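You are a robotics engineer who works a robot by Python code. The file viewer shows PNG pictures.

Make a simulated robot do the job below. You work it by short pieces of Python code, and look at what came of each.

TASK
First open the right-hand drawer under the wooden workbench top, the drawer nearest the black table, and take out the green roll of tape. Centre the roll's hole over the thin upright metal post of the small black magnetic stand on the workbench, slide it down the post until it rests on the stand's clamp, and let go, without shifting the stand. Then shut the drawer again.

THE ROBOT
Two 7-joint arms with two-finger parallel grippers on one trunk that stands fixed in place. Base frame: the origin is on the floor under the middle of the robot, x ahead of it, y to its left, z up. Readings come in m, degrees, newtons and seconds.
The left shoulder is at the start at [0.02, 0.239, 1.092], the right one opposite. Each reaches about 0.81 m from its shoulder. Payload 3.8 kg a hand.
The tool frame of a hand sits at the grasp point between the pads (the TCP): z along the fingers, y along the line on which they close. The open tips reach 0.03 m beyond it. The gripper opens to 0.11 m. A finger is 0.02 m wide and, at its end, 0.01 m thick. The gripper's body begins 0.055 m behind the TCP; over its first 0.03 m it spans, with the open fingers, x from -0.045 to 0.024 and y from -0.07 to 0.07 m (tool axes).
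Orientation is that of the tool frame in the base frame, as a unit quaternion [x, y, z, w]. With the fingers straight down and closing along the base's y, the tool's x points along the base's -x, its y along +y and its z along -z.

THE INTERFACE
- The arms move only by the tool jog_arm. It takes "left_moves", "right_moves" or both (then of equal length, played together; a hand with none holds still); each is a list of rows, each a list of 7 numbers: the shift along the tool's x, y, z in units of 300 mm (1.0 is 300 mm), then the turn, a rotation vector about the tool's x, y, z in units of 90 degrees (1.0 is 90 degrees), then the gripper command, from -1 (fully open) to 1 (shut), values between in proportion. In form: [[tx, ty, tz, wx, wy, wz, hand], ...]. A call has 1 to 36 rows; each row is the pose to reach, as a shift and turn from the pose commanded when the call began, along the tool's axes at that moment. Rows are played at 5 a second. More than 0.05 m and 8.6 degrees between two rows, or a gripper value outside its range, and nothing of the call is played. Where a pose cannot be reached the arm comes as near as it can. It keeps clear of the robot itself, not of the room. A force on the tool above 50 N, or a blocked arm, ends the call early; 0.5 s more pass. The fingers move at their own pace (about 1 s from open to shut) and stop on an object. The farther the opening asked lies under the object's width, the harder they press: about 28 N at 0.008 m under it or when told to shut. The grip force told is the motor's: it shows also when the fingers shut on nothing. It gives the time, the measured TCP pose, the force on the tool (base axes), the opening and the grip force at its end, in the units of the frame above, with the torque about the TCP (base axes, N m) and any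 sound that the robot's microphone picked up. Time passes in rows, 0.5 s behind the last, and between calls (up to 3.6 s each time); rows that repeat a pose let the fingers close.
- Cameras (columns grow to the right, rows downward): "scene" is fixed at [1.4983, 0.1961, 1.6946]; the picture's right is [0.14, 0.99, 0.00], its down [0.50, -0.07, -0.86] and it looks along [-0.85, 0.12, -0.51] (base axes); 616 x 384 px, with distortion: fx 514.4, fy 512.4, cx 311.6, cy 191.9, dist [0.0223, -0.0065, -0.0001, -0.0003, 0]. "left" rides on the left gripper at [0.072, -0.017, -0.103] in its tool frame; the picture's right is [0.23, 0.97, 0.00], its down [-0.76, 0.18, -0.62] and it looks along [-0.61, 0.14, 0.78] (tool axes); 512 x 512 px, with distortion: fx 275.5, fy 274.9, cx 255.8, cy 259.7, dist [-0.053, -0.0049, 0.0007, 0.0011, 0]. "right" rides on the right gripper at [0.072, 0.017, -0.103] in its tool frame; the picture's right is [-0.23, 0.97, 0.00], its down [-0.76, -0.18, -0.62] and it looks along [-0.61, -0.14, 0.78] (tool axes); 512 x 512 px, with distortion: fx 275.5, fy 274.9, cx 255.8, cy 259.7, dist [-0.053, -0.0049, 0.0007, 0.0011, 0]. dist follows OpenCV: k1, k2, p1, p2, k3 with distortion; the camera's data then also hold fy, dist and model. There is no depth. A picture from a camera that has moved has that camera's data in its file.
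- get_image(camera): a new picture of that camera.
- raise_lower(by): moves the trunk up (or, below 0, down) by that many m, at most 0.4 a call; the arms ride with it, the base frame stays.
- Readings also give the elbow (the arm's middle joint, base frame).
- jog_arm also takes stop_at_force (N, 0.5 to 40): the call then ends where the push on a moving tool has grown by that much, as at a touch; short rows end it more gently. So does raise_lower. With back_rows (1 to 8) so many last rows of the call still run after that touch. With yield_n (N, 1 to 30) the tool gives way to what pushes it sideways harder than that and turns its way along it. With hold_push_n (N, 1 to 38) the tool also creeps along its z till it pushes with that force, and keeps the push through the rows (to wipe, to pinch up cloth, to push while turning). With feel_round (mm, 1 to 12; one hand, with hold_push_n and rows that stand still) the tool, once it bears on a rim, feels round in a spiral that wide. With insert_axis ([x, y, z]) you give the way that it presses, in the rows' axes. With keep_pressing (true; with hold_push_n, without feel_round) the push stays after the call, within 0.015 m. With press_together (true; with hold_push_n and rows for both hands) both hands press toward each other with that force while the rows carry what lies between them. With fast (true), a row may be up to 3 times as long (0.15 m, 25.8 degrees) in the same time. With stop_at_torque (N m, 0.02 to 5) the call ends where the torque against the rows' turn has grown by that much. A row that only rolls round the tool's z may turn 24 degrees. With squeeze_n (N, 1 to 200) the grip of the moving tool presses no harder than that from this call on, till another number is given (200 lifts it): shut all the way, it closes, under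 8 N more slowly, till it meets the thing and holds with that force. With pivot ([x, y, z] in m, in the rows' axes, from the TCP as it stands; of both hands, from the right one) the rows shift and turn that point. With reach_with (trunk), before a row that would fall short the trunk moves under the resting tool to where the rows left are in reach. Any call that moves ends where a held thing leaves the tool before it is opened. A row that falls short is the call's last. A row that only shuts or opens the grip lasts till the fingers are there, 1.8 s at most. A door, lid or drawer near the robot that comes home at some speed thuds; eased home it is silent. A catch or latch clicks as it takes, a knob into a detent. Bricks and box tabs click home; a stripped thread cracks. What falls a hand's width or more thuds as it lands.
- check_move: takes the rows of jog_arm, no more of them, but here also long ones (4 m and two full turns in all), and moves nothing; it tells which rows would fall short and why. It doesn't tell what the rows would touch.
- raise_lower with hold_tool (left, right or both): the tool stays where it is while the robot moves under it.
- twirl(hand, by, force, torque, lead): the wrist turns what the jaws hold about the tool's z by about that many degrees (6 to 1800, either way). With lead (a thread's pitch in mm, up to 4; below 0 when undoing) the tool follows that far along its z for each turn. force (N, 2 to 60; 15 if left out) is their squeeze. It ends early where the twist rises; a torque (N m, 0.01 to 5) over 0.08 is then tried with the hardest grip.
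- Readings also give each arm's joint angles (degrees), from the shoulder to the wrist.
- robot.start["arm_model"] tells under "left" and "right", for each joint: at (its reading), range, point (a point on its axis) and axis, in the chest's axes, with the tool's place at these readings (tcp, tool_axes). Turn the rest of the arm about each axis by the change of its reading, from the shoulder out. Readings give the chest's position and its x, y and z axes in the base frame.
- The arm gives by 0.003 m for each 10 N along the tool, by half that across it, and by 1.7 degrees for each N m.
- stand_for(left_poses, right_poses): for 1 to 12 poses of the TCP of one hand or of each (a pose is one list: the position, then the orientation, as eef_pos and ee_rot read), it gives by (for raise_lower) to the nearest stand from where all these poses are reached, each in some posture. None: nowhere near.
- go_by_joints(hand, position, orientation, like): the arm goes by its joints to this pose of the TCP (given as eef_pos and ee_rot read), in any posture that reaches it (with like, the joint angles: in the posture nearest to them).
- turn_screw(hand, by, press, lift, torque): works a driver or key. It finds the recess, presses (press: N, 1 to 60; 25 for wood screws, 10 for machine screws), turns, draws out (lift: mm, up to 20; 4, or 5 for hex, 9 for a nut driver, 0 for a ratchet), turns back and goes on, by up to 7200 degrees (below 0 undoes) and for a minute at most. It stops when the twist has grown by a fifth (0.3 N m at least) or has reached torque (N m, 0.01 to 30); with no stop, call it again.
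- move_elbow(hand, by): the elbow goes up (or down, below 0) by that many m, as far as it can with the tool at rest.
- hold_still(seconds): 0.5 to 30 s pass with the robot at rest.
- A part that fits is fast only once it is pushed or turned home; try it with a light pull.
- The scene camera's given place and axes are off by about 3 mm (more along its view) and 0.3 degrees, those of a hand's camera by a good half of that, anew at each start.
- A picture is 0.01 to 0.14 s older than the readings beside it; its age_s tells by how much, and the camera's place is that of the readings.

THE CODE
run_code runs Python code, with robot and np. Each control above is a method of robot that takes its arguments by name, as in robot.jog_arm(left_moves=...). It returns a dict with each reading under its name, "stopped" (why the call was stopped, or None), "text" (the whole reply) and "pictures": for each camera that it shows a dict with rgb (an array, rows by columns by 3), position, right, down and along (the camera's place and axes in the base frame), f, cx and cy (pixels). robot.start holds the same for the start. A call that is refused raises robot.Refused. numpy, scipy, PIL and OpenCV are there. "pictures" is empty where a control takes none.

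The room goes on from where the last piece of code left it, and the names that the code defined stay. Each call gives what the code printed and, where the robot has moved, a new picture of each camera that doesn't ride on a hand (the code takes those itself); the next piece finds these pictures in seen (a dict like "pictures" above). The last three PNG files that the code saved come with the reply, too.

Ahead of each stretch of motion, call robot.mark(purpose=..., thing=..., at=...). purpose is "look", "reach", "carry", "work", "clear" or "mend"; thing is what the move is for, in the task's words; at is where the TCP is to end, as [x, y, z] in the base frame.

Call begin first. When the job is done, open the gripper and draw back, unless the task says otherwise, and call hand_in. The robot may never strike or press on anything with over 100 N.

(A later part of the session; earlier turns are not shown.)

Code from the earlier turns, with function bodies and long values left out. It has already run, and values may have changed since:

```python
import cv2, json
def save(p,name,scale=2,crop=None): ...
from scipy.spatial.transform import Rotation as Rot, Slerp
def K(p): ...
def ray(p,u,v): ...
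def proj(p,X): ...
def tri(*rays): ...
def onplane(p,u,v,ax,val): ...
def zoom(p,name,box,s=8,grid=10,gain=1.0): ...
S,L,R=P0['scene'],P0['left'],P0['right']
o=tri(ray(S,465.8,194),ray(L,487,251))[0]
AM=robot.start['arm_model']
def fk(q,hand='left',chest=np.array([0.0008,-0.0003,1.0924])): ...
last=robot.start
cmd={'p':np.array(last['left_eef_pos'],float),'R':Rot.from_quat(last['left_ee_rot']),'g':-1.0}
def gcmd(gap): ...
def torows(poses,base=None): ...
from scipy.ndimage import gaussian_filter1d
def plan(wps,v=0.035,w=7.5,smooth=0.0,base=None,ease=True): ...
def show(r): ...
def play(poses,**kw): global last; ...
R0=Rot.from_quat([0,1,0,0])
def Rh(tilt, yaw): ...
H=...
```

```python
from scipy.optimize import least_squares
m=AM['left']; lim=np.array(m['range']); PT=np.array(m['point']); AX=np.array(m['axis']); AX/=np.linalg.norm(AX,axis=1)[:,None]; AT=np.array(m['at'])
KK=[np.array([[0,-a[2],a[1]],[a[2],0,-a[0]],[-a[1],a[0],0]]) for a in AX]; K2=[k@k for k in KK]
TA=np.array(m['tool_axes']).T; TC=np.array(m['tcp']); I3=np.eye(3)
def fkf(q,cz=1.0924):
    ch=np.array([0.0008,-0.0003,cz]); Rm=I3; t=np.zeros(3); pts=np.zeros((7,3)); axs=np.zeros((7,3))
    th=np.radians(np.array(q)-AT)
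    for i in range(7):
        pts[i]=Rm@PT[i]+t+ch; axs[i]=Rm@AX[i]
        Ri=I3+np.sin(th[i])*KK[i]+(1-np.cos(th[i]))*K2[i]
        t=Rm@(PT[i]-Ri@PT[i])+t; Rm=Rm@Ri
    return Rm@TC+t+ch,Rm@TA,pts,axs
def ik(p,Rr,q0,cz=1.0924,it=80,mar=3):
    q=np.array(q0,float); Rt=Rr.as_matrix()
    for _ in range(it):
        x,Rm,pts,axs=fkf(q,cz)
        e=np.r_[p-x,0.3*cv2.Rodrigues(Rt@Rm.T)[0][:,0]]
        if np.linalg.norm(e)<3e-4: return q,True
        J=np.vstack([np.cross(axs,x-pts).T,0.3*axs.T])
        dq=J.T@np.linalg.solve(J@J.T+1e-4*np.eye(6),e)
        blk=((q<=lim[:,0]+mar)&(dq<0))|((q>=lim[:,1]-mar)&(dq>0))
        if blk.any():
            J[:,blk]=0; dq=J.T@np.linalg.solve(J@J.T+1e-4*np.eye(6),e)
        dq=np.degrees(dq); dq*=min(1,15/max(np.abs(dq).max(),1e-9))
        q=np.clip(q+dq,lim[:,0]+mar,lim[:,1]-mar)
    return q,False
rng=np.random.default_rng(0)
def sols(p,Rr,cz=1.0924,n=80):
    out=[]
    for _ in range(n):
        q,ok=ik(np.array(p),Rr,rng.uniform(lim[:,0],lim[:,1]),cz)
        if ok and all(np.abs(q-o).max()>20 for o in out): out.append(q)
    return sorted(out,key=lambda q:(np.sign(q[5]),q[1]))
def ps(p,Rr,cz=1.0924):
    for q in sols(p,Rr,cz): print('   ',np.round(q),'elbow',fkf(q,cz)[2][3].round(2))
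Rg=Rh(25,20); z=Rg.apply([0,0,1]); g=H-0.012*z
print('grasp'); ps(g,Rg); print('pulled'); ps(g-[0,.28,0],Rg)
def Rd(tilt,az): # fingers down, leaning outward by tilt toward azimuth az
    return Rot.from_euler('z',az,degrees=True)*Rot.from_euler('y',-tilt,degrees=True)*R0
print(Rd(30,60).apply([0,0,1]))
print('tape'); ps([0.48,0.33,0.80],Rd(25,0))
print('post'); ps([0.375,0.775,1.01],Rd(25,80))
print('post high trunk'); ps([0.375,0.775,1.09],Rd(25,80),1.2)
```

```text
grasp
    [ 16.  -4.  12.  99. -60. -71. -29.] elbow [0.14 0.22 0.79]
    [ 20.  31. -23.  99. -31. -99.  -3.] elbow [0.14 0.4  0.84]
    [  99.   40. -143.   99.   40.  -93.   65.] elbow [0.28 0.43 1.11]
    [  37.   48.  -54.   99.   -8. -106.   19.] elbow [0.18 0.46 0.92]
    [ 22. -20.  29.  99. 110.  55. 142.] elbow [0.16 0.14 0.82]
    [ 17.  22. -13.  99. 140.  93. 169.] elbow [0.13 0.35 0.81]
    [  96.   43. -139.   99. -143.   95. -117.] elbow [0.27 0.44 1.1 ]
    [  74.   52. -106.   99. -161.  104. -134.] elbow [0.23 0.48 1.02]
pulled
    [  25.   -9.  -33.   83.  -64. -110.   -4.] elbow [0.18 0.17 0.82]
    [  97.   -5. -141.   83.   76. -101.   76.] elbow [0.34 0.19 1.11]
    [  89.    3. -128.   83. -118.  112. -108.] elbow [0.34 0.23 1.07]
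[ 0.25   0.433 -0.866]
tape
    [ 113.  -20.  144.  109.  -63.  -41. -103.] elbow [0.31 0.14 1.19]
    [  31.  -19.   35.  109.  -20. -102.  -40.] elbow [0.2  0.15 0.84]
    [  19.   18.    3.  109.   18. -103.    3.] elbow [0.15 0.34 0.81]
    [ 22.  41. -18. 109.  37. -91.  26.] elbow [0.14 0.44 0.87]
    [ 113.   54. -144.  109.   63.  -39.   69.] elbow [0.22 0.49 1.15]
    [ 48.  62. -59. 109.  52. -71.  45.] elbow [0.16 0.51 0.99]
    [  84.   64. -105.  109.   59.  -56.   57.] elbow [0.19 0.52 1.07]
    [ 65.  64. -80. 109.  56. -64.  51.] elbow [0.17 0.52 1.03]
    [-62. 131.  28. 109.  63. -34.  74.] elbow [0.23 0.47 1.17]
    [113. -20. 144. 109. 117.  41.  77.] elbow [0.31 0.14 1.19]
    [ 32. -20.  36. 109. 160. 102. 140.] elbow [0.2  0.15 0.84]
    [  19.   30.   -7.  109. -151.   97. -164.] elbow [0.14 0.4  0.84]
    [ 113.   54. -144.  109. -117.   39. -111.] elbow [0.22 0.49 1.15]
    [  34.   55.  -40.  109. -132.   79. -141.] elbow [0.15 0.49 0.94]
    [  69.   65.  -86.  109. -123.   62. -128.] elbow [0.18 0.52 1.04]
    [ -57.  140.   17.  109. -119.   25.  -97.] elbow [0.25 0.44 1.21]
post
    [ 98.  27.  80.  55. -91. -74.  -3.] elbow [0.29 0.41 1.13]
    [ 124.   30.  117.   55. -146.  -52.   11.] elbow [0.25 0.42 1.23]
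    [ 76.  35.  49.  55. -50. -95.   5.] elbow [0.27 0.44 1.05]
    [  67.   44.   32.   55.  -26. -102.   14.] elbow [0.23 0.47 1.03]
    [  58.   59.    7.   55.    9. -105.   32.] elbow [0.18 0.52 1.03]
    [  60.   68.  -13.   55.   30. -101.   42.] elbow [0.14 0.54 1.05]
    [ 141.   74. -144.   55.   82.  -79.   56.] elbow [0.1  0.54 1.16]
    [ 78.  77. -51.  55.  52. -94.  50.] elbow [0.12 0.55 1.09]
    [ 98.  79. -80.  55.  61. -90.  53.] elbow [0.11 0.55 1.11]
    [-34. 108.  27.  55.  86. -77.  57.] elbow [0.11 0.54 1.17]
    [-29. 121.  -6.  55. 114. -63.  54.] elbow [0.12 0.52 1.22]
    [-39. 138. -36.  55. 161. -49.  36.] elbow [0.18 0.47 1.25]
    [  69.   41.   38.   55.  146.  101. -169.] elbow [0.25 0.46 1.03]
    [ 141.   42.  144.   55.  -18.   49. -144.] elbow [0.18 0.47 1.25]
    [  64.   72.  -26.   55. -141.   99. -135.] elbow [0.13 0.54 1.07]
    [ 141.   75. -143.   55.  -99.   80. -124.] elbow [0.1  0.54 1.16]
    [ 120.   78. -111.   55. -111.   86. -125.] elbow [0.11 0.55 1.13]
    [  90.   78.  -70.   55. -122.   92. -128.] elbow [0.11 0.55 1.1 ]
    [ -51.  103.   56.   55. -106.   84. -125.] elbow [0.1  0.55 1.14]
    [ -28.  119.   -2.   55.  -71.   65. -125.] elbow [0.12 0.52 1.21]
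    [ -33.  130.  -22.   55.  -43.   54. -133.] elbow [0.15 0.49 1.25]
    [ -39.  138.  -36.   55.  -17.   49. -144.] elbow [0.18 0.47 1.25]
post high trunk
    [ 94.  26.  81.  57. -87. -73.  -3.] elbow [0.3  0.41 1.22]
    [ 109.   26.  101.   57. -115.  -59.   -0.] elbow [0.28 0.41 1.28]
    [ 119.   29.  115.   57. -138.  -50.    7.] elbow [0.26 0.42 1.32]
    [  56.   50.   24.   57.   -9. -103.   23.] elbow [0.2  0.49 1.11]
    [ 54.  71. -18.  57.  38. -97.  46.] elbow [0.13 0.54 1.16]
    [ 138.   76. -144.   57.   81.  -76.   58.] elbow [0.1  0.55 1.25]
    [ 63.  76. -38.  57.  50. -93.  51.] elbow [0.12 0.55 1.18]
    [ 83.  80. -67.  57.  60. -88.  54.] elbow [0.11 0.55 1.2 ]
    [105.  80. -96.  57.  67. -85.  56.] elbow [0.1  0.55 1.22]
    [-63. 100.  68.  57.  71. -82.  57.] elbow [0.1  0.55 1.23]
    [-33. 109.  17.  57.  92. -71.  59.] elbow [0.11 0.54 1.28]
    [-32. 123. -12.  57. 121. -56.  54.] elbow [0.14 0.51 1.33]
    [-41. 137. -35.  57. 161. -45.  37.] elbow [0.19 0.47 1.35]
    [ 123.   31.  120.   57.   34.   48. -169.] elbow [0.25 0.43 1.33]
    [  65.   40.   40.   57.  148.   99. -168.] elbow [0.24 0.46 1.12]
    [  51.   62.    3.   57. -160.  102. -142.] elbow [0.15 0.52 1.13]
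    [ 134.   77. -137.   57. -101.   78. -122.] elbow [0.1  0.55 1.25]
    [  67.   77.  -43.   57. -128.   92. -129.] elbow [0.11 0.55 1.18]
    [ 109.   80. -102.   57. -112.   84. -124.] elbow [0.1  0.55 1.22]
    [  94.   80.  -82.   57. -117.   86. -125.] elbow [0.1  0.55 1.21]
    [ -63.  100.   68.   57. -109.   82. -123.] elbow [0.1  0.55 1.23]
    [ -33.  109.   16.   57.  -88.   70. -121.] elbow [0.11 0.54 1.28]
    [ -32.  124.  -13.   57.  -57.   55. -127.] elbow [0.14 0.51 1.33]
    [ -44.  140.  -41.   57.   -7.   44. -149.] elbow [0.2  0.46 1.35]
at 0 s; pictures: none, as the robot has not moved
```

```python
def iknear(p,Rr,ql,cz=1.0924):
    q=np.array(ql,float)
    for k in range(12):
        q,ok=ik(np.array(p),Rr,q+0.5*(np.array(ql)-q),cz)
    return q,ok
for tilt,yaw in [(20,25),(25,25),(20,32)]:
    Rg=Rh(tilt,yaw); z=Rg.apply([0,0,1]); g=H-0.015*z
    print(tilt,yaw)
    for ql in ([80,25,-120,100,20,-95,55],[50,30,-75,100,0,-95,25]):
        for d in [0,.1,.2,.3]:
            q,ok=iknear(g-[0,d,0],Rg,ql); print('  ',d,ok,q.round(),fkf(q)[2][3].round(2))
Rg=Rh(20,28); z=Rg.apply([0,0,1]); g=H-0.015*z
pre=g-0.12*z+[0,0,0.02]
qp,ok=iknear(pre,Rg,[75,25,-115,110,20,-90,50]); print(pre,qp.round(),ok)
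q0=np.array(last['left_joint angles'])
for s in np.linspace(0,1,13):
    x,Rm,pts,_=fkf(q0+s*(qp-q0)); print(round(s,2),x.round(3),Rm[:,2].round(2),Rm[:,1].round(2),'el',pts[3].round(2),'wr',pts[5].round(2))
```

```text
20 25
   0 True [  85.   49. -126.  101.   21. -102.   55.] [0.25 0.46 1.06]
   0.1 True [  84.   34. -124.  101.   31. -112.   61.] [0.3  0.4  1.05]
   0.2 True [  90.   14. -133.   94.   51. -112.   72.] [0.34 0.29 1.07]
   0.3 True [  90.   -4. -134.   82.   63. -111.   73.] [0.34 0.2  1.07]
   0 True [  48.   53.  -74.  101.   -5. -106.   29.] [0.19 0.48 0.95]
   0.1 True [  29.   30.  -47.  101.  -32. -111.    7.] [0.18 0.38 0.85]
   0.2 True [  26.   11.  -43.   94.  -51. -112.   -2.] [0.18 0.28 0.81]
   0.3 True [  27.   -6.  -42.   82.  -63. -112.   -1.] [0.18 0.18 0.82]
25 25
   0 True [  86.   51. -124.  103.   23.  -99.   55.] [0.24 0.47 1.06]
   0.1 True [  82.   38. -118.  103.   29. -111.   59.] [0.29 0.42 1.04]
   0.2 True [  88.   18. -127.   97.   47. -112.   71.] [0.33 0.32 1.07]
   0.3 True [  89.    1. -128.   85.   60. -111.   73.] [0.34 0.22 1.07]
   0 True [  47.   54.  -71.  103.   -1. -104.   29.] [0.18 0.48 0.96]
   0.1 True [  29.   32.  -46.  103.  -27. -111.    8.] [0.18 0.39 0.85]
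   0.2 True [  26.   11.  -40.   97.  -47. -112.   -1.] [0.18 0.28 0.81]
   0.3 True [  26.   -6.  -40.   85.  -59. -112.   -1.] [0.18 0.18 0.82]
20 32
   0 True [  86.   51. -129.  105.   14.  -99.   56.] [0.24 0.48 1.06]
   0.1 True [  83.   38. -123.  105.   21. -111.   59.] [0.29 0.42 1.04]
   0.2 True [  90.   16. -133.  100.   43. -112.   73.] [0.34 0.31 1.07]
   0.3 True [  90.   -2. -134.   88.   56. -111.   75.] [0.34 0.21 1.07]
   0 True [  46.   56.  -75.  105.   -8. -100.   30.] [0.17 0.49 0.96]
   0.1 True [  41.   42.  -68.  105.  -17. -112.   22.] [0.2  0.43 0.9 ]
   0.2 True [  27.   18.  -50.  100.  -44. -111.    3.] [0.18 0.32 0.82]
   0.3 True [  28.    1.  -50.   88.  -55. -112.    1.] [0.19 0.22 0.82]
[0.4216 0.345  0.8678] [ 105.   31. -144.  121.   45. -111.   78.] True
0.0 [0.299 0.403 1.198] [ 0. -0. -1.] [-0.  1. -0.] el [0.03 0.49 1.29] wr [0.3  0.4  1.39]
0.08 [0.286 0.462 1.147] [-0.04 -0.03 -1.  ] [-0.19  0.98 -0.02] el [0.01 0.52 1.25] wr [0.29 0.47 1.34]
0.17 [0.277 0.497 1.083] [-0.1  -0.06 -0.99] [-0.32  0.95 -0.03] el [0.01 0.54 1.21] wr [0.3  0.51 1.27]
0.25 [0.274 0.507 1.016] [-0.18 -0.09 -0.98] [-0.39  0.92 -0.01] el [0.01 0.56 1.16] wr [0.31 0.52 1.2 ]
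0.33 [0.279 0.496 0.953] [-0.26 -0.08 -0.96] [-0.4   0.91  0.04] el [0.03 0.56 1.12] wr [0.33 0.51 1.14]
0.42 [0.289 0.47  0.899] [-0.33 -0.02 -0.94] [-0.36  0.93  0.1 ] el [0.06 0.56 1.08] wr [0.35 0.47 1.08]
0.5 [0.302 0.437 0.858] [-0.36  0.08 -0.93] [-0.28  0.94  0.19] el [0.1  0.55 1.05] wr [0.37 0.42 1.03]
0.58 [0.317 0.403 0.83 ] [-0.35  0.23 -0.91] [-0.17  0.94  0.3 ] el [0.14 0.53 1.04] wr [0.38 0.36 1.  ]
0.67 [0.333 0.373 0.813] [-0.27  0.41 -0.87] [-0.05  0.9   0.43] el [0.19 0.51 1.04] wr [0.38 0.3  0.98]
0.75 [0.351 0.352 0.808] [-0.13  0.58 -0.81] [0.04 0.82 0.58] el [0.23 0.49 1.05] wr [0.38 0.24 0.96]
0.83 [0.372 0.341 0.815] [ 0.06  0.72 -0.69] [0.08 0.69 0.72] el [0.26 0.46 1.07] wr [0.36 0.2  0.95]
0.92 [0.396 0.339 0.834] [ 0.27  0.81 -0.52] [0.07 0.52 0.85] el [0.29 0.42 1.1 ] wr [0.34 0.19 0.93]
1.0 [0.421 0.345 0.868] [ 0.47  0.83 -0.3 ] [0.   0.34 0.94] el [0.3  0.39 1.14] wr [0.33 0.19 0.93]
at 0 s; pictures: none, as the robot has not moved
```

```python
def swivel(p,Rr,cz):
    z=Rr.apply([0,0,1]); w=np.array(p)-0.19*z; s=np.array([0.0208,0.2385,cz]); d=np.linalg.norm(w-s); a,b=0.3238,0.299
    if d>a+b: return None
    n=(w-s)/d; c=s+n*(a*a-b*b+d*d)/(2*d); r=np.sqrt(a*a-np.sum((c-s)**2))
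    dn=np.array([0,0,-1.])+n*n[2]; dn/=np.linalg.norm(dn); o=np.cross(n,dn)
    out=[]
    for ph in (30,60,90,120,150):
        e=c+r*(np.cos(np.radians(ph))*dn+np.sin(np.radians(ph))*o)
        out.append((int(np.degrees(np.arccos((w-e)@z/b))),e))
    return d,out
for cz in (1.0924,1.17,1.25):
  for tilt,yaw in [(20,25),(30,15),(30,30),(40,15),(40,30)]:
    Rg=Rh(tilt,yaw); z=Rg.apply([0,0,1]); g=H-0.015*z
    s=''
    for d in (0,.1,.2,.3):
        o=swivel(g-[0,d,0],Rg,cz)
        s+=' | '+('none' if o is None else '%.2f '%o[0]+str([x[0] for x in o[1]]))
    print(cz,tilt,yaw,s)
```

```text
1.0924 20 25  | 0.44 [83, 95, 100, 95, 83] | 0.44 [97, 109, 112, 104, 88] | 0.46 [108, 120, 120, 109, 92] | 0.51 [116, 125, 123, 112, 95]
1.0924 30 15  | 0.45 [95, 103, 101, 91, 74] | 0.45 [107, 115, 112, 99, 80] | 0.48 [117, 123, 118, 104, 85] | 0.52 [122, 127, 120, 107, 90]
1.0924 30 30  | 0.42 [80, 89, 91, 85, 73] | 0.41 [93, 103, 104, 95, 79] | 0.43 [105, 115, 113, 101, 83] | 0.47 [113, 121, 117, 104, 86]
1.0924 40 15  | 0.45 [98, 101, 96, 83, 64] | 0.44 [108, 112, 106, 91, 71] | 0.46 [117, 120, 112, 96, 76] | 0.50 [122, 124, 115, 99, 81]
1.0924 40 30  | 0.41 [82, 87, 85, 76, 62] | 0.40 [94, 101, 98, 87, 70] | 0.42 [105, 112, 107, 94, 74] | 0.46 [112, 118, 112, 97, 77]
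1.17 20 25  | 0.48 [76, 88, 93, 91, 81] | 0.49 [90, 102, 105, 99, 86] | 0.51 [102, 111, 112, 104, 89] | 0.55 [108, 115, 114, 105, 92]
1.17 30 15  | 0.49 [87, 94, 94, 86, 73] | 0.49 [99, 106, 104, 94, 78] | 0.51 [108, 114, 110, 98, 82] | 0.55 [113, 116, 112, 101, 87]
1.17 30 30  | 0.46 [70, 81, 85, 82, 72] | 0.46 [85, 95, 98, 91, 78] | 0.47 [97, 106, 106, 97, 81] | 0.51 [105, 112, 109, 99, 83]
1.17 40 15  | 0.48 [87, 92, 89, 78, 63] | 0.48 [98, 103, 98, 86, 69] | 0.49 [107, 111, 104, 91, 73] | 0.53 [112, 114, 107, 94, 77]
1.17 40 30  | 0.45 [71, 78, 79, 73, 63] | 0.44 [84, 92, 91, 83, 69] | 0.45 [95, 102, 100, 89, 73] | 0.49 [103, 108, 104, 92, 75]
1.25 20 25  | 0.54 [69, 80, 85, 84, 77] | 0.54 [83, 92, 96, 92, 82] | 0.56 [93, 101, 102, 96, 85] | 0.59 [98, 102, 101, 96, 88]
1.25 30 15  | 0.54 [77, 84, 85, 80, 69] | 0.54 [89, 95, 95, 87, 74] | 0.56 [97, 102, 100, 91, 78] | 0.59 [100, 102, 99, 93, 83]
1.25 30 30  | 0.51 [61, 72, 77, 76, 69] | 0.51 [76, 86, 89, 85, 75] | 0.52 [88, 96, 97, 90, 77] | 0.56 [95, 100, 99, 91, 79]
1.25 40 15  | 0.52 [76, 81, 80, 72, 60] | 0.52 [87, 92, 89, 80, 66] | 0.54 [96, 99, 95, 84, 70] | 0.57 [100, 101, 96, 87, 74]
1.25 40 30  | 0.50 [60, 68, 71, 68, 60] | 0.49 [74, 82, 83, 78, 67] | 0.50 [85, 92, 91, 83, 70] | 0.54 [92, 97, 95, 86, 72]
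at 0 s; pictures: none, as the robot has not moved
```

```python
def handpts(gap=0.11):
    P=[]
    for sy in (-1,1):
        for zz in (0.03,0,-0.03):
            for xx in (-.01,.01): P.append([xx,sy*(gap/2+0.012),zz])
        for xx in (-.045,.024):
            for zz in (-.055,-.085,-.12): P.append([xx,sy*.072,zz])
    P+= [[0.095,-0.04,-0.09],[0.095,0.01,-0.09]]
    return np.array(P)
def boxd(P,lo,hi): return np.linalg.norm(np.maximum(np.maximum(np.array(lo)-P,P-np.array(hi)),0),axis=1).min()
OB={'bench':([-.6,.45,.76],[.92,1.1,.9]),'beaker':([.235,.555,.9],[.325,.645,1.01]),'rack':([.37,.515,.9],[.58,.56,.96])}
cz=1.2324
Rg=Rh(28,22); z=Rg.apply([0,0,1]); g=H-0.015*z
for back,up in [(0.13,0.02),(0.16,0.03)]:
  pre=g-back*z+[0,0,up]
  for ql in ([20,25,-40,95,-20,-90,10],[40,35,-70,95,0,-90,25],[60,30,-105,100,20,-90,45]):
    qp,ok=iknear(pre,Rg,ql,cz); print(pre,qp.round(),ok,fkf(qp,cz)[2][3].round(2))
    md={k:9 for k in OB}; tr=[]
    for s in np.linspace(0,1,41):
        x,Rm,pts,_=fkf(q0+s*(qp-q0),cz); Pp=handpts()@Rm.T+x; tr.append(x)
        for k in OB: md[k]=min(md[k],round(boxd(Pp,*OB[k]),3))
    print('  ',md, np.array(tr)[::5].round(2).tolist())
print(robot.stand_for(left_poses=[[*map(float,g),*map(float,Rg.as_quat())],[*map(float,g-[0,.3,0]),*map(float,Rg.as_quat())]])['text'])
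```

```text
[0.4307 0.3383 0.8901] [  17.   28.  -41.  104.  -33. -109.   12.] True [0.13 0.37 0.96]
   {'bench': np.float64(0.0), 'beaker': np.float64(0.006), 'rack': np.float64(0.0)} [[0.3, 0.4, 1.34], [0.31, 0.49, 1.27], [0.32, 0.56, 1.19], [0.33, 0.6, 1.1], [0.34, 0.6, 1.02], [0.36, 0.57, 0.95], [0.38, 0.52, 0.9], [0.41, 0.44, 0.88], [0.43, 0.34, 0.89]]
[0.4307 0.3383 0.8901] [  20.   31.  -46.  104.  -28. -112.   16.] True [0.14 0.39 0.97]
   {'bench': np.float64(0.0), 'beaker': np.float64(0.001), 'rack': np.float64(0.0)} [[0.3, 0.4, 1.34], [0.31, 0.49, 1.27], [0.32, 0.56, 1.19], [0.32, 0.59, 1.1], [0.33, 0.6, 1.02], [0.35, 0.57, 0.95], [0.38, 0.52, 0.9], [0.41, 0.44, 0.88], [0.43, 0.34, 0.89]]
[0.4307 0.3383 0.8901] [  73.   38. -117.  104.   28. -112.   67.] True [0.28 0.42 1.14]
   {'bench': np.float64(0.0), 'beaker': np.float64(0.0), 'rack': np.float64(0.018)} [[0.3, 0.4, 1.34], [0.29, 0.49, 1.26], [0.28, 0.54, 1.16], [0.28, 0.54, 1.07], [0.29, 0.52, 0.98], [0.31, 0.48, 0.92], [0.35, 0.43, 0.89], [0.39, 0.39, 0.88], [0.43, 0.34, 0.89]]
[0.4194 0.3137 0.9132] [  15.   22.  -37.  108.  -40. -112.    4.] True [0.12 0.34 0.94]
   {'bench': np.float64(0.0), 'beaker': np.float64(0.01), 'rack': np.float64(0.0)} [[0.3, 0.4, 1.34], [0.32, 0.49, 1.27], [0.32, 0.56, 1.18], [0.33, 0.59, 1.09], [0.34, 0.59, 1.01], [0.36, 0.56, 0.95], [0.38, 0.49, 0.91], [0.41, 0.41, 0.89], [0.42, 0.31, 0.91]]
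[0.4194 0.3137 0.9132] [  15.   22.  -37.  108.  -40. -112.    4.] True [0.12 0.35 0.94]
   {'bench': np.float64(0.0), 'beaker': np.float64(0.01), 'rack': np.float64(0.0)} [[0.3, 0.4, 1.34], [0.32, 0.49, 1.27], [0.32, 0.56, 1.18], [0.33, 0.59, 1.09], [0.34, 0.59, 1.01], [0.36, 0.56, 0.95], [0.38, 0.49, 0.91], [0.41, 0.41, 0.89], [0.42, 0.31, 0.91]]
[0.4194 0.3137 0.9132] [  85.   31. -130.  108.   42. -111.   78.] True [0.31 0.38 1.19]
   {'bench': np.float64(0.005), 'beaker': np.float64(0.0), 'rack': np.float64(0.037)} [[0.3, 0.4, 1.34], [0.29, 0.49, 1.26], [0.28, 0.52, 1.15], [0.28, 0.51, 1.05], [0.3, 0.47, 0.97], [0.32, 0.42, 0.92], [0.34, 0.37, 0.89], [0.38, 0.34, 0.89], [0.42, 0.31, 0.91]]
by: 0.0
at 0 s; pictures: scene
```

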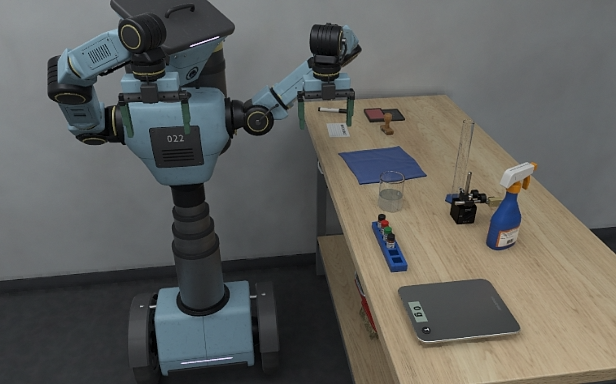

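```python
for wp,Rw in [([0.42,0.35,1.10],Rh(50,22)),([0.43,0.35,1.08],Rh(45,22)),([0.43,0.35,1.10],Rh(60,18))]:
  for ql in ([60,55,-70,115,20,-95,40],[90,50,-110,115,45,-90,65],[110,45,-130,115,60,-80,70]):
    qp,ok=iknear(np.array(wp),Rw,ql,cz); print(wp,qp.round(),ok,fkf(qp,cz)[2][3].round(2))
    md={k:9 for k in OB}; tr=[]
    for s in np.linspace(0,1,41):
        x,Rm,pts,_=fkf(q0+s*(qp-q0),cz); Pp=handpts()@Rm.T+x; tr.append(x)
        for k in OB: md[k]=min(md[k],round(float(boxd(Pp,*OB[k])),3))
    print('  ',md, np.array(tr)[::5].round(2).tolist())
for tilt,yaw in [(28,22),(30,30),(35,25)]:
    Rg=Rh(tilt,yaw); z=Rg.apply([0,0,1]); g=H-0.015*z
    print(tilt,yaw)
    for p in [g-0.1*z+[0.02,0,0.01],g,g-[0,.1,0],g-[0,.2,0],g-[0,.3,0]]:
        o=swivel(p,Rg,cz); print('  ',p.round(3),round(o[0],3),[x[0] for x in o[1]])
```

```text
[0.42, 0.35, 1.1] [  96.   59.  -97.  128.   54. -112.   53.] True [0.21 0.5  1.25]
   {'bench': 0.145, 'beaker': 0.068, 'rack': 0.112} [[0.3, 0.4, 1.34], [0.28, 0.47, 1.29], [0.27, 0.5, 1.23], [0.28, 0.51, 1.17], [0.3, 0.49, 1.12], [0.33, 0.47, 1.09], [0.36, 0.43, 1.08], [0.39, 0.39, 1.08], [0.42, 0.35, 1.1]]
[0.42, 0.35, 1.1] [ 105.   59. -106.  128.   57. -108.   56.] True [0.21 0.5  1.27]
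   {'bench': 0.15, 'beaker': 0.065, 'rack': 0.106} [[0.3, 0.4, 1.34], [0.28, 0.47, 1.29], [0.27, 0.5, 1.23], [0.28, 0.51, 1.17], [0.3, 0.49, 1.12], [0.33, 0.45, 1.08], [0.37, 0.41, 1.07], [0.4, 0.38, 1.08], [0.42, 0.35, 1.1]]
[0.42, 0.35, 1.1] [ 126.   52. -132.  128.   64.  -95.   63.] True [0.21 0.48 1.34]
   {'bench': 0.142, 'beaker': 0.068, 'rack': 0.096} [[0.3, 0.4, 1.34], [0.28, 0.47, 1.28], [0.28, 0.5, 1.21], [0.29, 0.48, 1.15], [0.32, 0.45, 1.1], [0.35, 0.4, 1.07], [0.38, 0.36, 1.06], [0.4, 0.34, 1.07], [0.42, 0.35, 1.1]]
[0.43, 0.35, 1.08] [  97.   56. -103.  125.   49. -112.   55.] True [0.22 0.49 1.25]
   {'bench': 0.122, 'beaker': 0.049, 'rack': 0.092} [[0.3, 0.4, 1.34], [0.28, 0.47, 1.29], [0.27, 0.51, 1.22], [0.28, 0.51, 1.16], [0.3, 0.5, 1.1], [0.33, 0.46, 1.07], [0.37, 0.43, 1.05], [0.4, 0.39, 1.06], [0.43, 0.35, 1.08]]
[0.43, 0.35, 1.08] [ 102.   55. -110.  125.   52. -109.   57.] True [0.23 0.49 1.27]
   {'bench': 0.127, 'beaker': 0.047, 'rack': 0.087} [[0.3, 0.4, 1.34], [0.28, 0.47, 1.28], [0.27, 0.51, 1.22], [0.28, 0.51, 1.15], [0.31, 0.49, 1.1], [0.34, 0.45, 1.06], [0.37, 0.41, 1.05], [0.4, 0.38, 1.06], [0.43, 0.35, 1.08]]
[0.43, 0.35, 1.08] [ 122.   47. -134.  125.   61.  -96.   66.] True [0.23 0.46 1.34]
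   {'bench': 0.122, 'beaker': 0.056, 'rack': 0.08} [[0.3, 0.4, 1.34], [0.28, 0.47, 1.28], [0.28, 0.5, 1.2], [0.3, 0.49, 1.13], [0.33, 0.45, 1.08], [0.36, 0.4, 1.05], [0.39, 0.36, 1.04], [0.41, 0.34, 1.05], [0.43, 0.35, 1.08]]
[0.43, 0.35, 1.1] [  83.   60.  -77.  122.   58. -112.   48.] True [0.2  0.5  1.22]
   {'bench': 0.159, 'beaker': 0.075, 'rack': 0.117} [[0.3, 0.4, 1.34], [0.29, 0.46, 1.3], [0.28, 0.5, 1.24], [0.29, 0.51, 1.19], [0.31, 0.5, 1.14], [0.33, 0.47, 1.11], [0.37, 0.44, 1.09], [0.4, 0.4, 1.09], [0.43, 0.35, 1.1]]
[0.43, 0.35, 1.1] [ 104.   60. -102.  122.   65. -102.   54.] True [0.2  0.5  1.27]
   {'bench': 0.163, 'beaker': 0.07, 'rack': 0.106} [[0.3, 0.4, 1.34], [0.28, 0.47, 1.29], [0.28, 0.5, 1.24], [0.29, 0.5, 1.18], [0.31, 0.49, 1.13], [0.34, 0.45, 1.1], [0.37, 0.41, 1.08], [0.4, 0.38, 1.08], [0.43, 0.35, 1.1]]
[0.43, 0.35, 1.1] [ 125.   55. -128.  122.   72.  -90.   58.] True [0.2  0.49 1.33]
   {'bench': 0.146, 'beaker': 0.073, 'rack': 0.098} [[0.3, 0.4, 1.34], [0.28, 0.47, 1.29], [0.28, 0.5, 1.22], [0.3, 0.49, 1.16], [0.33, 0.45, 1.11], [0.36, 0.41, 1.08], [0.39, 0.37, 1.07], [0.41, 0.35, 1.08], [0.43, 0.35, 1.1]]
28 22
   [0.462 0.363 0.867] 0.467 [91, 101, 102, 94, 80]
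   [0.479 0.445 0.814] 0.515 [73, 82, 85, 81, 71]
   [0.479 0.345 0.814] 0.515 [86, 94, 96, 89, 77]
   [0.479 0.245 0.814] 0.534 [96, 103, 102, 93, 80]
   [0.479 0.145 0.814] 0.57 [101, 105, 103, 95, 83]
30 30
   [0.448 0.371 0.867] 0.436 [82, 93, 97, 93, 80]
   [0.478 0.446 0.813] 0.498 [63, 74, 79, 78, 70]
   [0.478 0.346 0.813] 0.495 [78, 88, 91, 87, 76]
   [0.478 0.246 0.813] 0.512 [90, 98, 99, 92, 78]
   [0.478 0.146 0.813] 0.547 [97, 103, 102, 93, 80]
35 25
   [0.456 0.372 0.877] 0.438 [88, 96, 97, 89, 74]
   [0.479 0.446 0.815] 0.499 [69, 77, 79, 75, 65]
   [0.479 0.346 0.815] 0.495 [82, 90, 91, 84, 71]
   [0.479 0.246 0.815] 0.512 [93, 99, 98, 89, 74]
   [0.479 0.146 0.815] 0.547 [99, 103, 100, 91, 77]
at 0 s; pictures: none, as the robot has not moved
```

```python
robot.mark(purpose='reach',thing="handle of the right-hand drawer",at=[0.479,0.446,0.814])
r=robot.raise_lower(by=0.14); show(r)
R1=robot.get_image(camera='right')['pictures']['right']; L1=robot.get_image(camera='left')['pictures']['left']
Rw=Rh(58,20); wp=np.array([0.44,0.35,1.12])
r=robot.go_by_joints(hand='left',position=wp.tolist(),orientation=Rw.as_quat().tolist(),like=[108,58,-107,120,62,-102,55]); last=r
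print(r['text'])
cmd.update(p=wp,R=Rw)
L2=robot.get_image(camera='left')['pictures']['left']
save(R1,'a.png'); save(L1,'b.png'); save(L2,'c.png')
```

```text
t 2.3 stopped: None
  left_eef_pos [0.2978, 0.404, 1.3384]
  left_ee_rot [0.001, 1.0, -0.001, 0.0]
  left_wrist_force [-0.4, 0.1, -0.1]
  left_wrist_torque [-0.01, 0.02, 0.0]
  left_finger_gap 0.1101
  left_grip_force 0.0
  left_joint angles [5.5, 126.5, 21.1, 101.5, 132.6, -104.6, 22.5]
  left_elbow [0.0294, 0.4913, 1.4313]
  chest position [0.002, -0.0004, 1.2315]
time_s: 6.2
left_eef_pos: [0.4399, 0.3495, 1.1196]
left_ee_rot: [0.048, 0.948, 0.269, 0.165]
left_wrist_force: [-0.8, -0.2, -0.1]
left_wrist_torque: [0.01, 0.0, 0.02]
left_finger_gap: 0.1101
left_grip_force: 0.1
left_joint angles: [105.7, 59.2, -101.3, 120.8, 64.4, -103.6, 51.5]
left_elbow: [0.2072, 0.501, 1.2803]
right_eef_pos: [0.4207, 0.0119, 1.3965]
right_ee_rot: [0.0, 1.0, 0.0, -0.001]
right_wrist_force: [-0.9, 0.6, -0.3]
right_wrist_torque: [0.01, 0.02, -0.01]
right_finger_gap: 0.1099
right_grip_force: 0.1
right_joint angles: [131.9, -2.0, -91.2, 48.1, -54.9, 114.6, -122.5]
right_elbow: [0.2611, -0.1973, 1.4467]
trunk travel left (down, up): [-0.329, 0.241]
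chest position: [0.0006, 0.0009, 1.2327]
chest axes: [[1.0, 0.0, 0.0], [0.0, 1.0, 0.0001], [0.0, -0.0001, 1.0]]
at 6 s; pictures: scene, a.png, b.png, c.png
```

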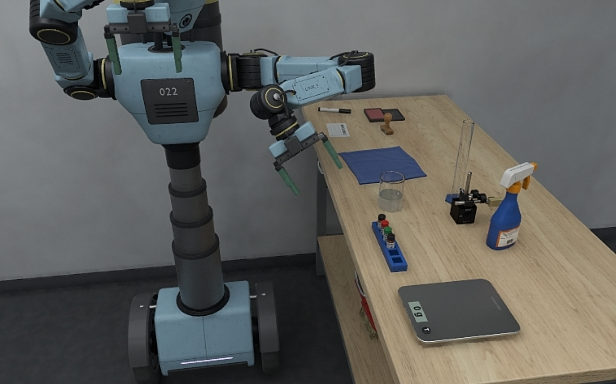

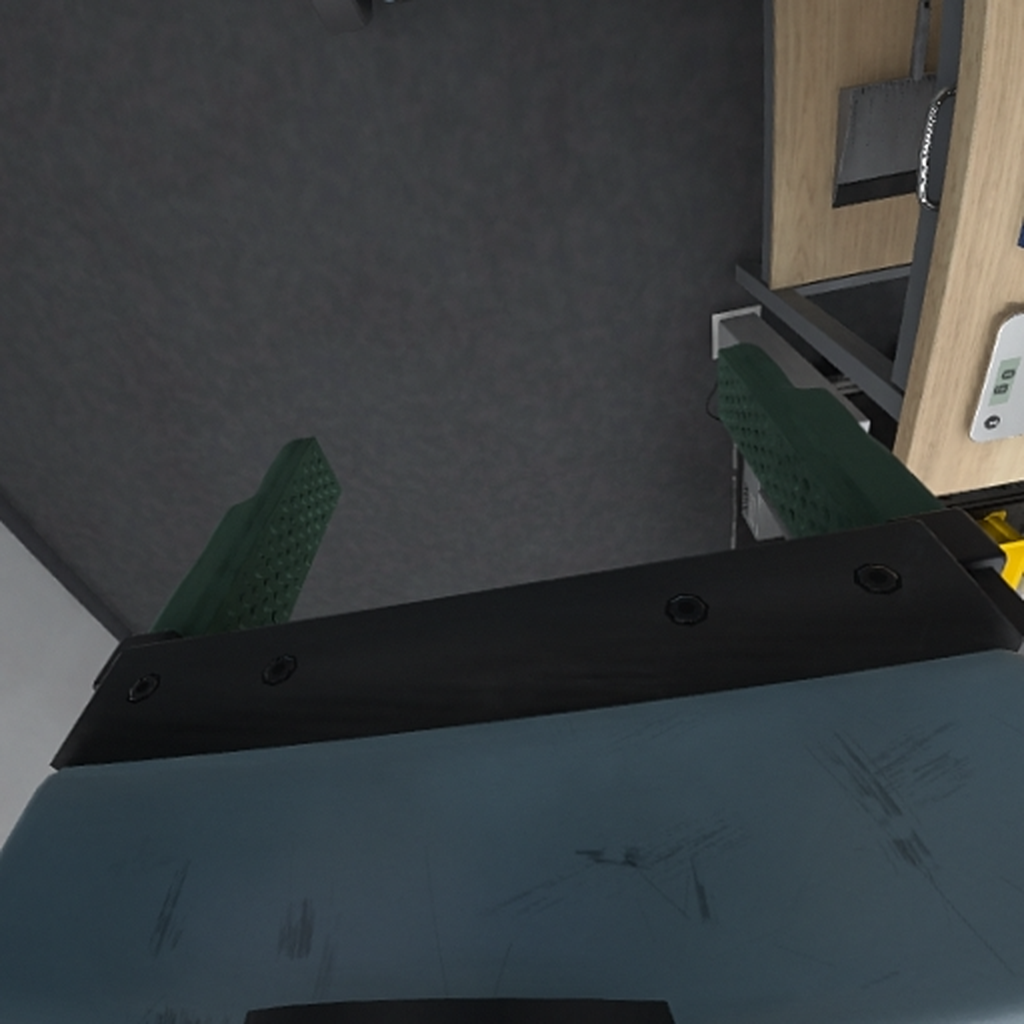

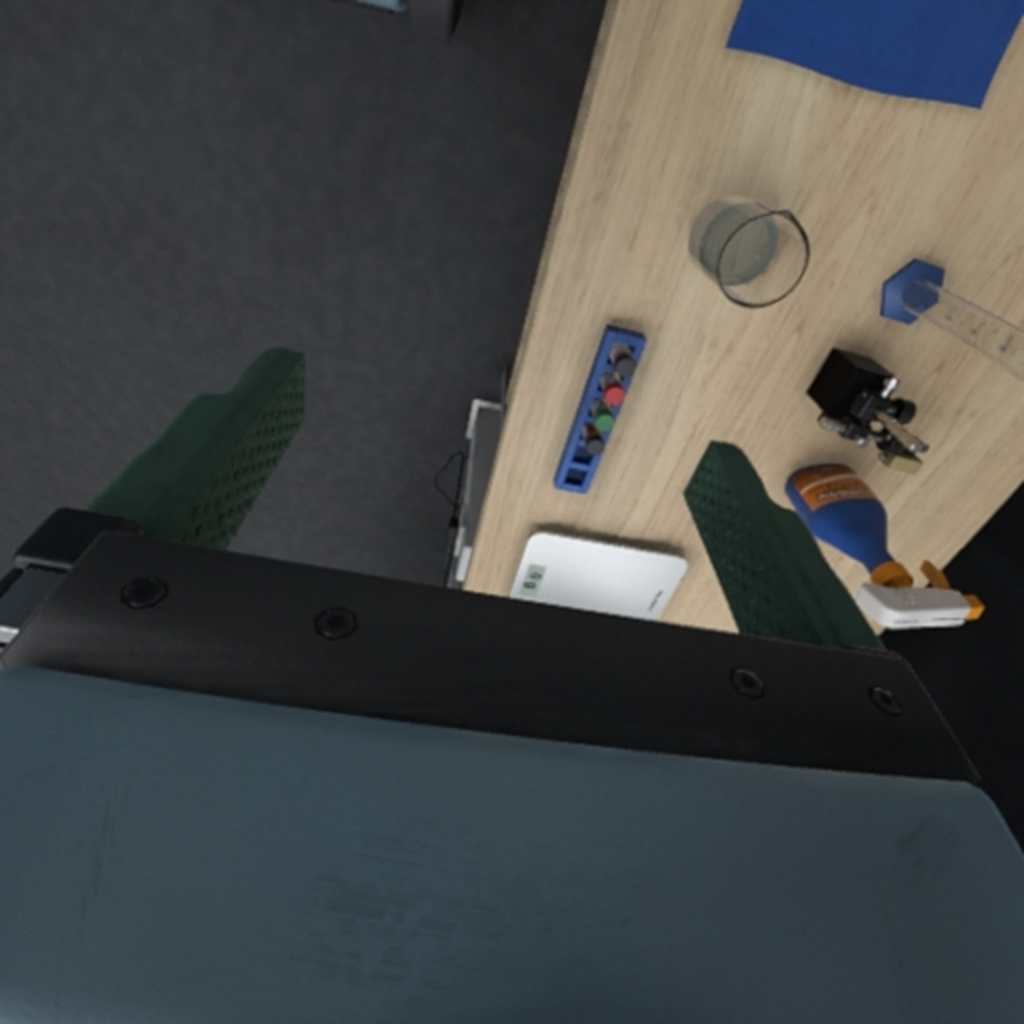

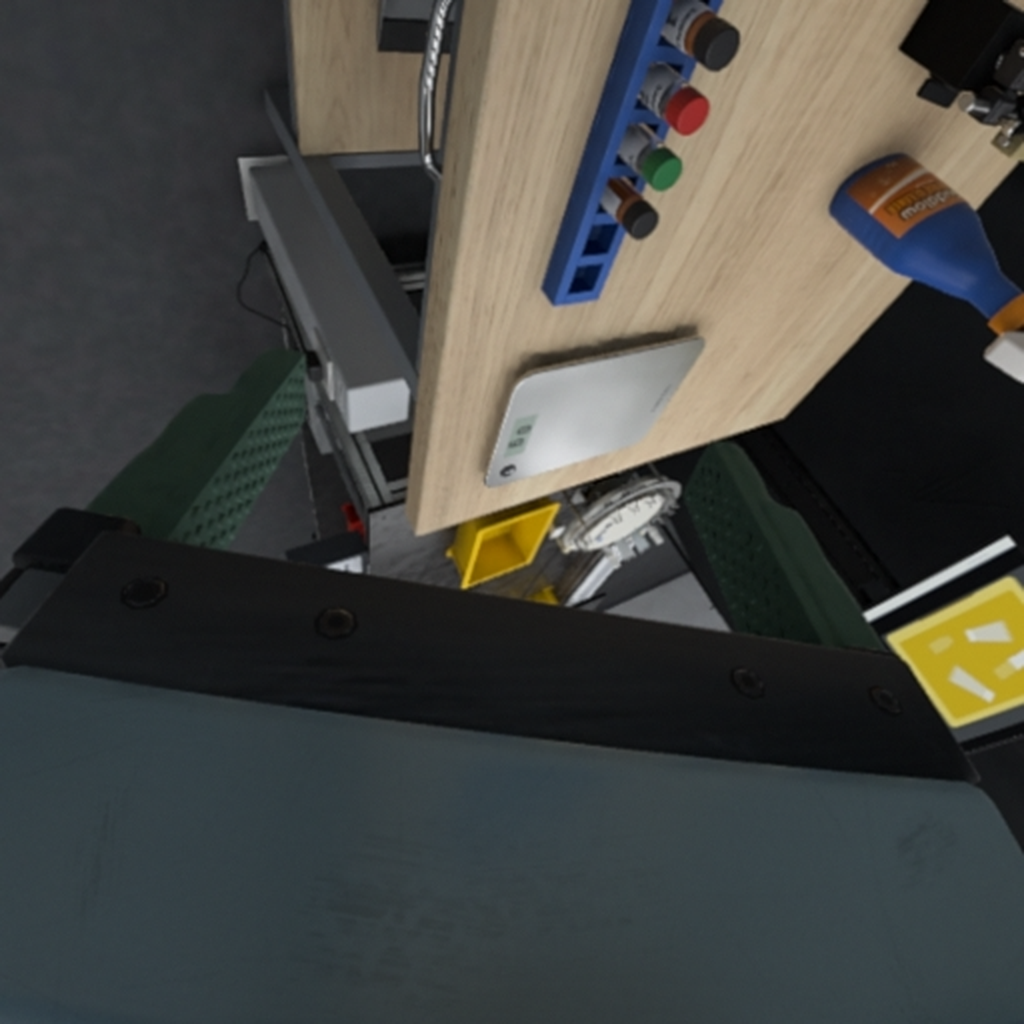

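```python
for z_ in [0.80,0.807,0.815]:
    print(z_)
    print(' R1',[onplane(R1,u/2-.25,v/2-.25,2,z_)[:2] for u,v in [(950,90),(937,103),(927,148),(922,196),(932,208)]])
    print(' L2',[onplane(L2,u/2-.25,v/2-.25,2,z_)[:2] for u,v in [(446,0),(434,45),(427,100),(427,160),(438,178)]])
Rg=Rh(28,22); z=Rg.apply([0,0,1]); g=H-0.015*z
pre=g-0.085*z+[0.01,0,0.0]
poses=plan([(pre,Rg,gcmd(0.045))])
print(len(poses),pre,min(boxd(r_.apply(handpts(0.055*(1-g_)))+p_,*OB['bench']) for p_,r_,g_ in poses))
print(robot.check_move(left_moves=torows(poses+[(g,Rg,0)]+[(g-[0,d,0],Rg,1) for d in (.05,.1,.15,.2,.25,.3,.35)]))['text'])
```

```text
0.8
 R1 [array([0.4298, 0.4827]), array([0.4405, 0.4697]), array([0.4842, 0.4645]), array([0.5348, 0.4664]), array([0.5505, 0.4808])]
 L2 [array([0.4413, 0.4707]), array([0.4647, 0.4661]), array([0.4959, 0.4649]), array([0.5346, 0.4689]), array([0.5479, 0.4788])]
0.807
 R1 [array([0.429 , 0.4782]), array([0.4396, 0.4652]), array([0.4829, 0.4601]), array([0.533, 0.462]), array([0.5484, 0.4762])]
 L2 [array([0.4393, 0.4674]), array([0.4623, 0.4629]), array([0.4929, 0.4617]), array([0.5309, 0.4656]), array([0.5439, 0.4754])]
0.815
 R1 [array([0.4281, 0.473 ]), array([0.4386, 0.4602]), array([0.4813, 0.4551]), array([0.5309, 0.457 ]), array([0.5461, 0.471 ])]
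 L2 [array([0.4371, 0.4637]), array([0.4595, 0.4593]), array([0.4894, 0.4581]), array([0.5266, 0.4619]), array([0.5394, 0.4715])]
10 [0.4575 0.3751 0.8505] 0.030801483861548573
every row is in reach
at 6 s; pictures: scene
```

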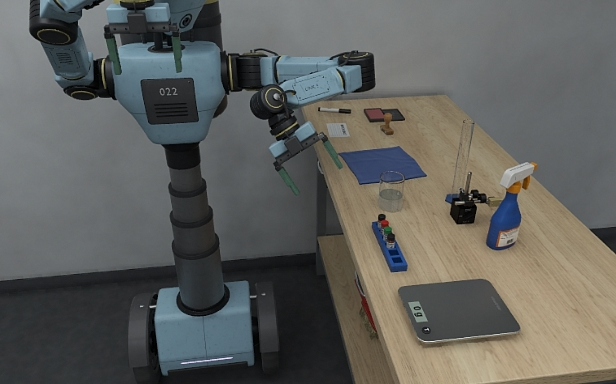

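```python
H=np.array([0.487,0.461,0.803]); g=H-0.015*z
pre=g-0.085*z+[0.01,0,0.0]
poses=plan([((cmd['p']+pre)/2+[0,-0.008,0],Rh(43,21),gcmd(0.07)),(pre,Rg,gcmd(0.04))],smooth=1.5)
r=play(poses)
L3=robot.get_image(camera='left')['pictures']['left']
save(L3,'c.png'); print(proj(L3,H))
```

```text
time_s: 8.6
left_eef_pos: [0.4587, 0.3794, 0.8467]
left_ee_rot: [0.099, 0.842, 0.504, 0.164]
left_wrist_force: [-0.5, 0.8, -0.1]
left_wrist_torque: [0.01, -0.01, 0.0]
left_finger_gap: 0.0398
left_grip_force: 0.0
left_joint angles: [74.0, 35.9, -125.2, 91.3, 28.8, -98.4, 68.2]
left_elbow: [0.2784, 0.4096, 1.1384]
left joints allow a turn about the tool's z of: [250.0, -180.0]
trunk travel left (down, up): [-0.329, 0.241]
chest position: [-0.0001, 0.0005, 1.2309]
[[257.7374 160.2358]]
at 9 s; pictures: scene, c.png
```

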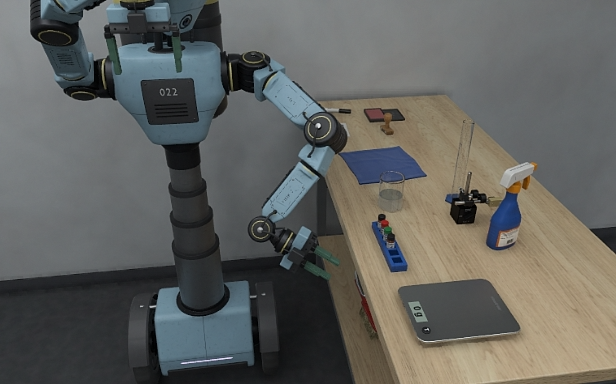

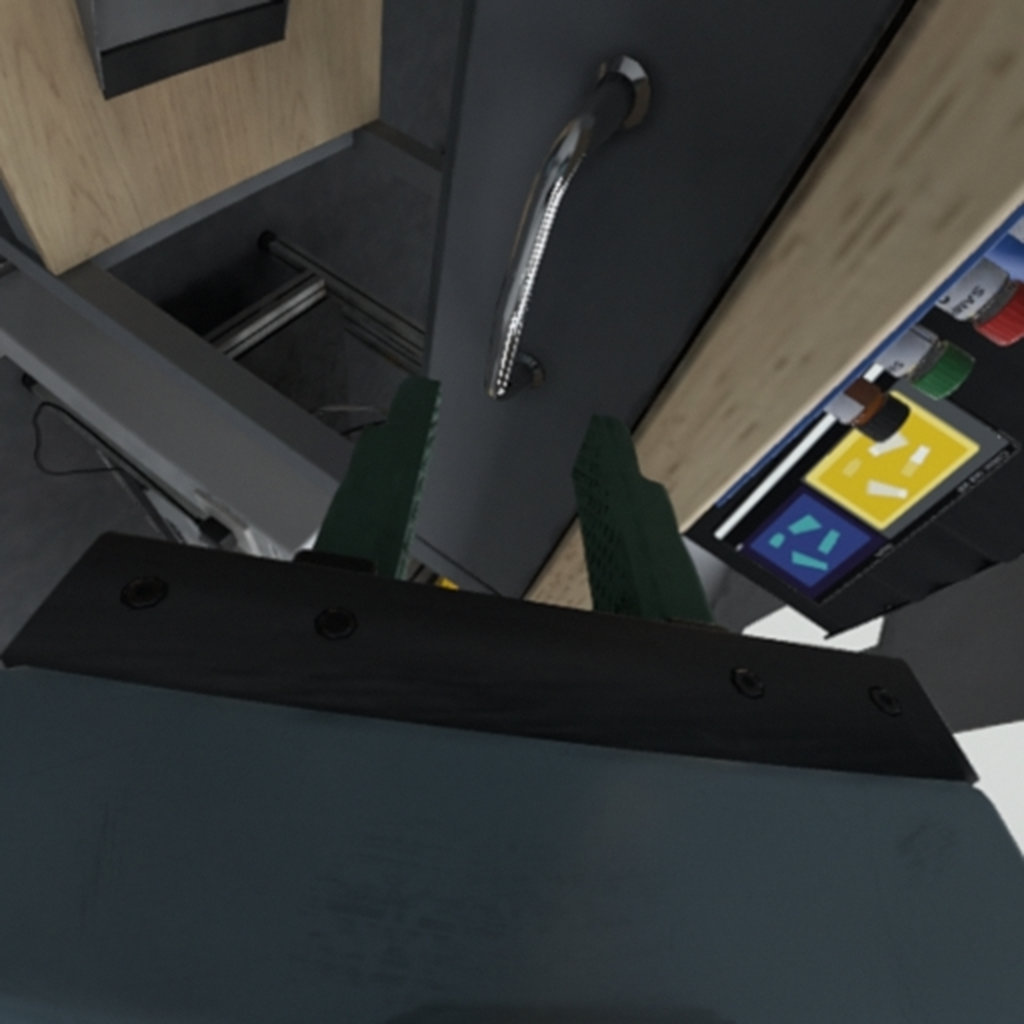

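```python
def h(u,v): return (u/2-.25,v/2-.25)
# bar middle: lines along x, intersect in the y-z plane
def yz(*rs):
    A=[];b=[]
    for o,d in rs:
        n=np.array([d[2],-d[1]]);n/=np.linalg.norm(n);A.append(n);b.append(n@o[1:])
    X=np.linalg.lstsq(np.array(A),np.array(b),rcond=None)[0]; return X,np.array(A)@X-b
print('bar',yz(ray(L3,*h(516,305)),ray(L2,*h(428,85)),ray(R1,*h(927,148)),ray(S,357.5,284)))
zb=yz(ray(L3,*h(516,305)),ray(L2,*h(428,85)))[0]; print(zb)
print('feet',onplane(L3,*h(623,93),2,zb[1]),onplane(L3,*h(527,370),2,zb[1]))
print('bar pts',[onplane(L3,*h(u,v),2,zb[1]) for u,v in [(570,148),(546,205),(530,255),(516,305),(505,350),(497,392)]])
print('bar dia',np.linalg.norm(onplane(L3,*h(501,301),1,zb[0])-onplane(L3,*h(531,309),1,zb[0]))*0.88)
print('front edges',onplane(L3,*h(445,200),1,.49),onplane(L3,*h(740,265),1,.49),onplane(L3,*h(470,575),1,.49))
```

```text
bar (array([0.462 , 0.8017]), array([-0.0007,  0.0017,  0.0012, -0.0024]))
[0.4647 0.7998]
feet [0.4224 0.5016 0.7998] [0.5442 0.4994 0.7998]
bar pts [array([0.4307, 0.4724, 0.7998]), array([0.4463, 0.4666, 0.7998]), array([0.4633, 0.4649, 0.7998]), array([0.484 , 0.4647, 0.7998]), array([0.5072, 0.4659, 0.7998]), array([0.5355, 0.4698, 0.7998])]
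bar dia 0.011247743745811986
front edges [0.4797 0.49   0.7484] [0.4444 0.49   0.8588] [0.7666 0.49   0.8121]
at 9 s; pictures: none, as the robot has not moved
```

```python
H=np.array([0.484,0.4637,0.8005]); g=H-0.012*z
robot.mark(purpose='reach',thing="handle of the right-hand drawer",at=g.tolist())
poses=plan([(g,Rg,gcmd(0.03))],v=0.022)
poses+=[(g,Rg,1.0)]
r=play(poses)
L4=robot.get_image(camera='left')['pictures']['left']
save(L4,'c.png',1.5)
```

```text
time_s: 10.6
left_eef_pos: [0.4798, 0.4531, 0.8053]
left_ee_rot: [0.1, 0.842, 0.505, 0.161]
left_wrist_force: [1.3, 0.2, 0.2]
left_wrist_torque: [0.04, 0.24, -0.17]
left_finger_gap: 0.0114
left_grip_force: 27.9
left_joint angles: [67.1, 39.3, -121.9, 77.1, 22.4, -85.2, 63.2]
left_elbow: [0.2557, 0.4247, 1.1138]
left joints allow a turn about the tool's z of: [240.0, -180.0]
trunk travel left (down, up): [-0.329, 0.241]
chest position: [0.0001, 0.0006, 1.2313]
at 11 s; pictures: scene, c.png
```

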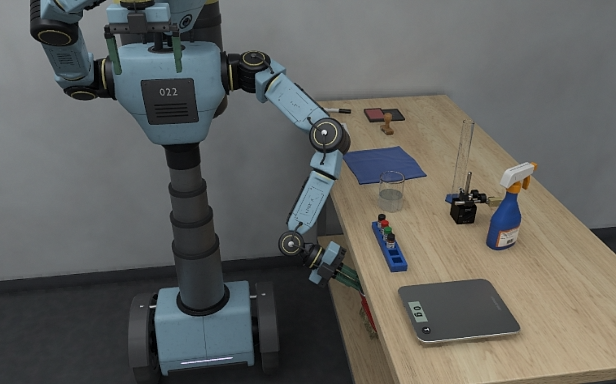

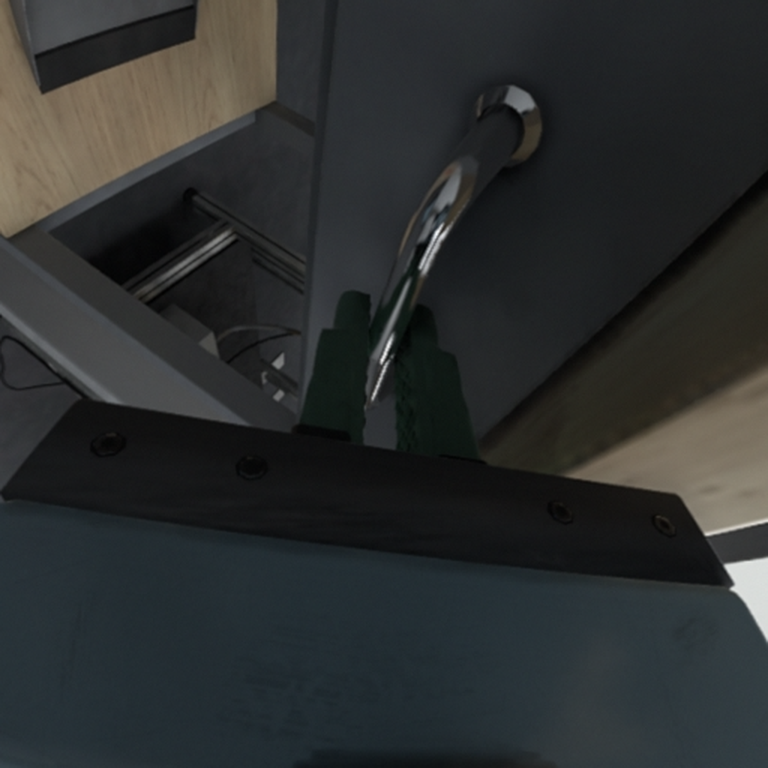

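```python
G0=g.copy()
robot.mark(purpose='work',thing="right-hand drawer",at=(G0-[0,.26,0]).tolist())
n=16
poses=[(G0-[0,.26*(1-np.cos(np.pi*(i+1)/n))/2,0],Rg,1.0) for i in range(n)]
r=play(poses)
R2=robot.get_image(camera='right')['pictures']['right']; S2=robot.get_image(camera='scene')['pictures']['scene']
save(R2,'a.png'); zoom(S2,'b.png',(220,200,420,384),5,grid=20,gain=1.4)
```

```text
time_s: 14.2
left_eef_pos: [0.4797, 0.1974, 0.8053]
left_ee_rot: [0.1, 0.841, 0.508, 0.157]
left_wrist_force: [0.6, 4.8, 0.9]
left_wrist_torque: [0.21, 0.47, -0.06]
left_finger_gap: 0.0113
left_grip_force: 27.9
left_joint angles: [61.6, 7.0, -114.5, 64.1, 31.3, -105.4, 63.6]
left_elbow: [0.2992, 0.2501, 1.0686]
left joints allow a turn about the tool's z of: [250.0, -150.0]
trunk travel left (down, up): [-0.329, 0.241]
chest position: [0.0006, 0.0009, 1.2332]
at 14 s; pictures: scene, a.png, b.png
```

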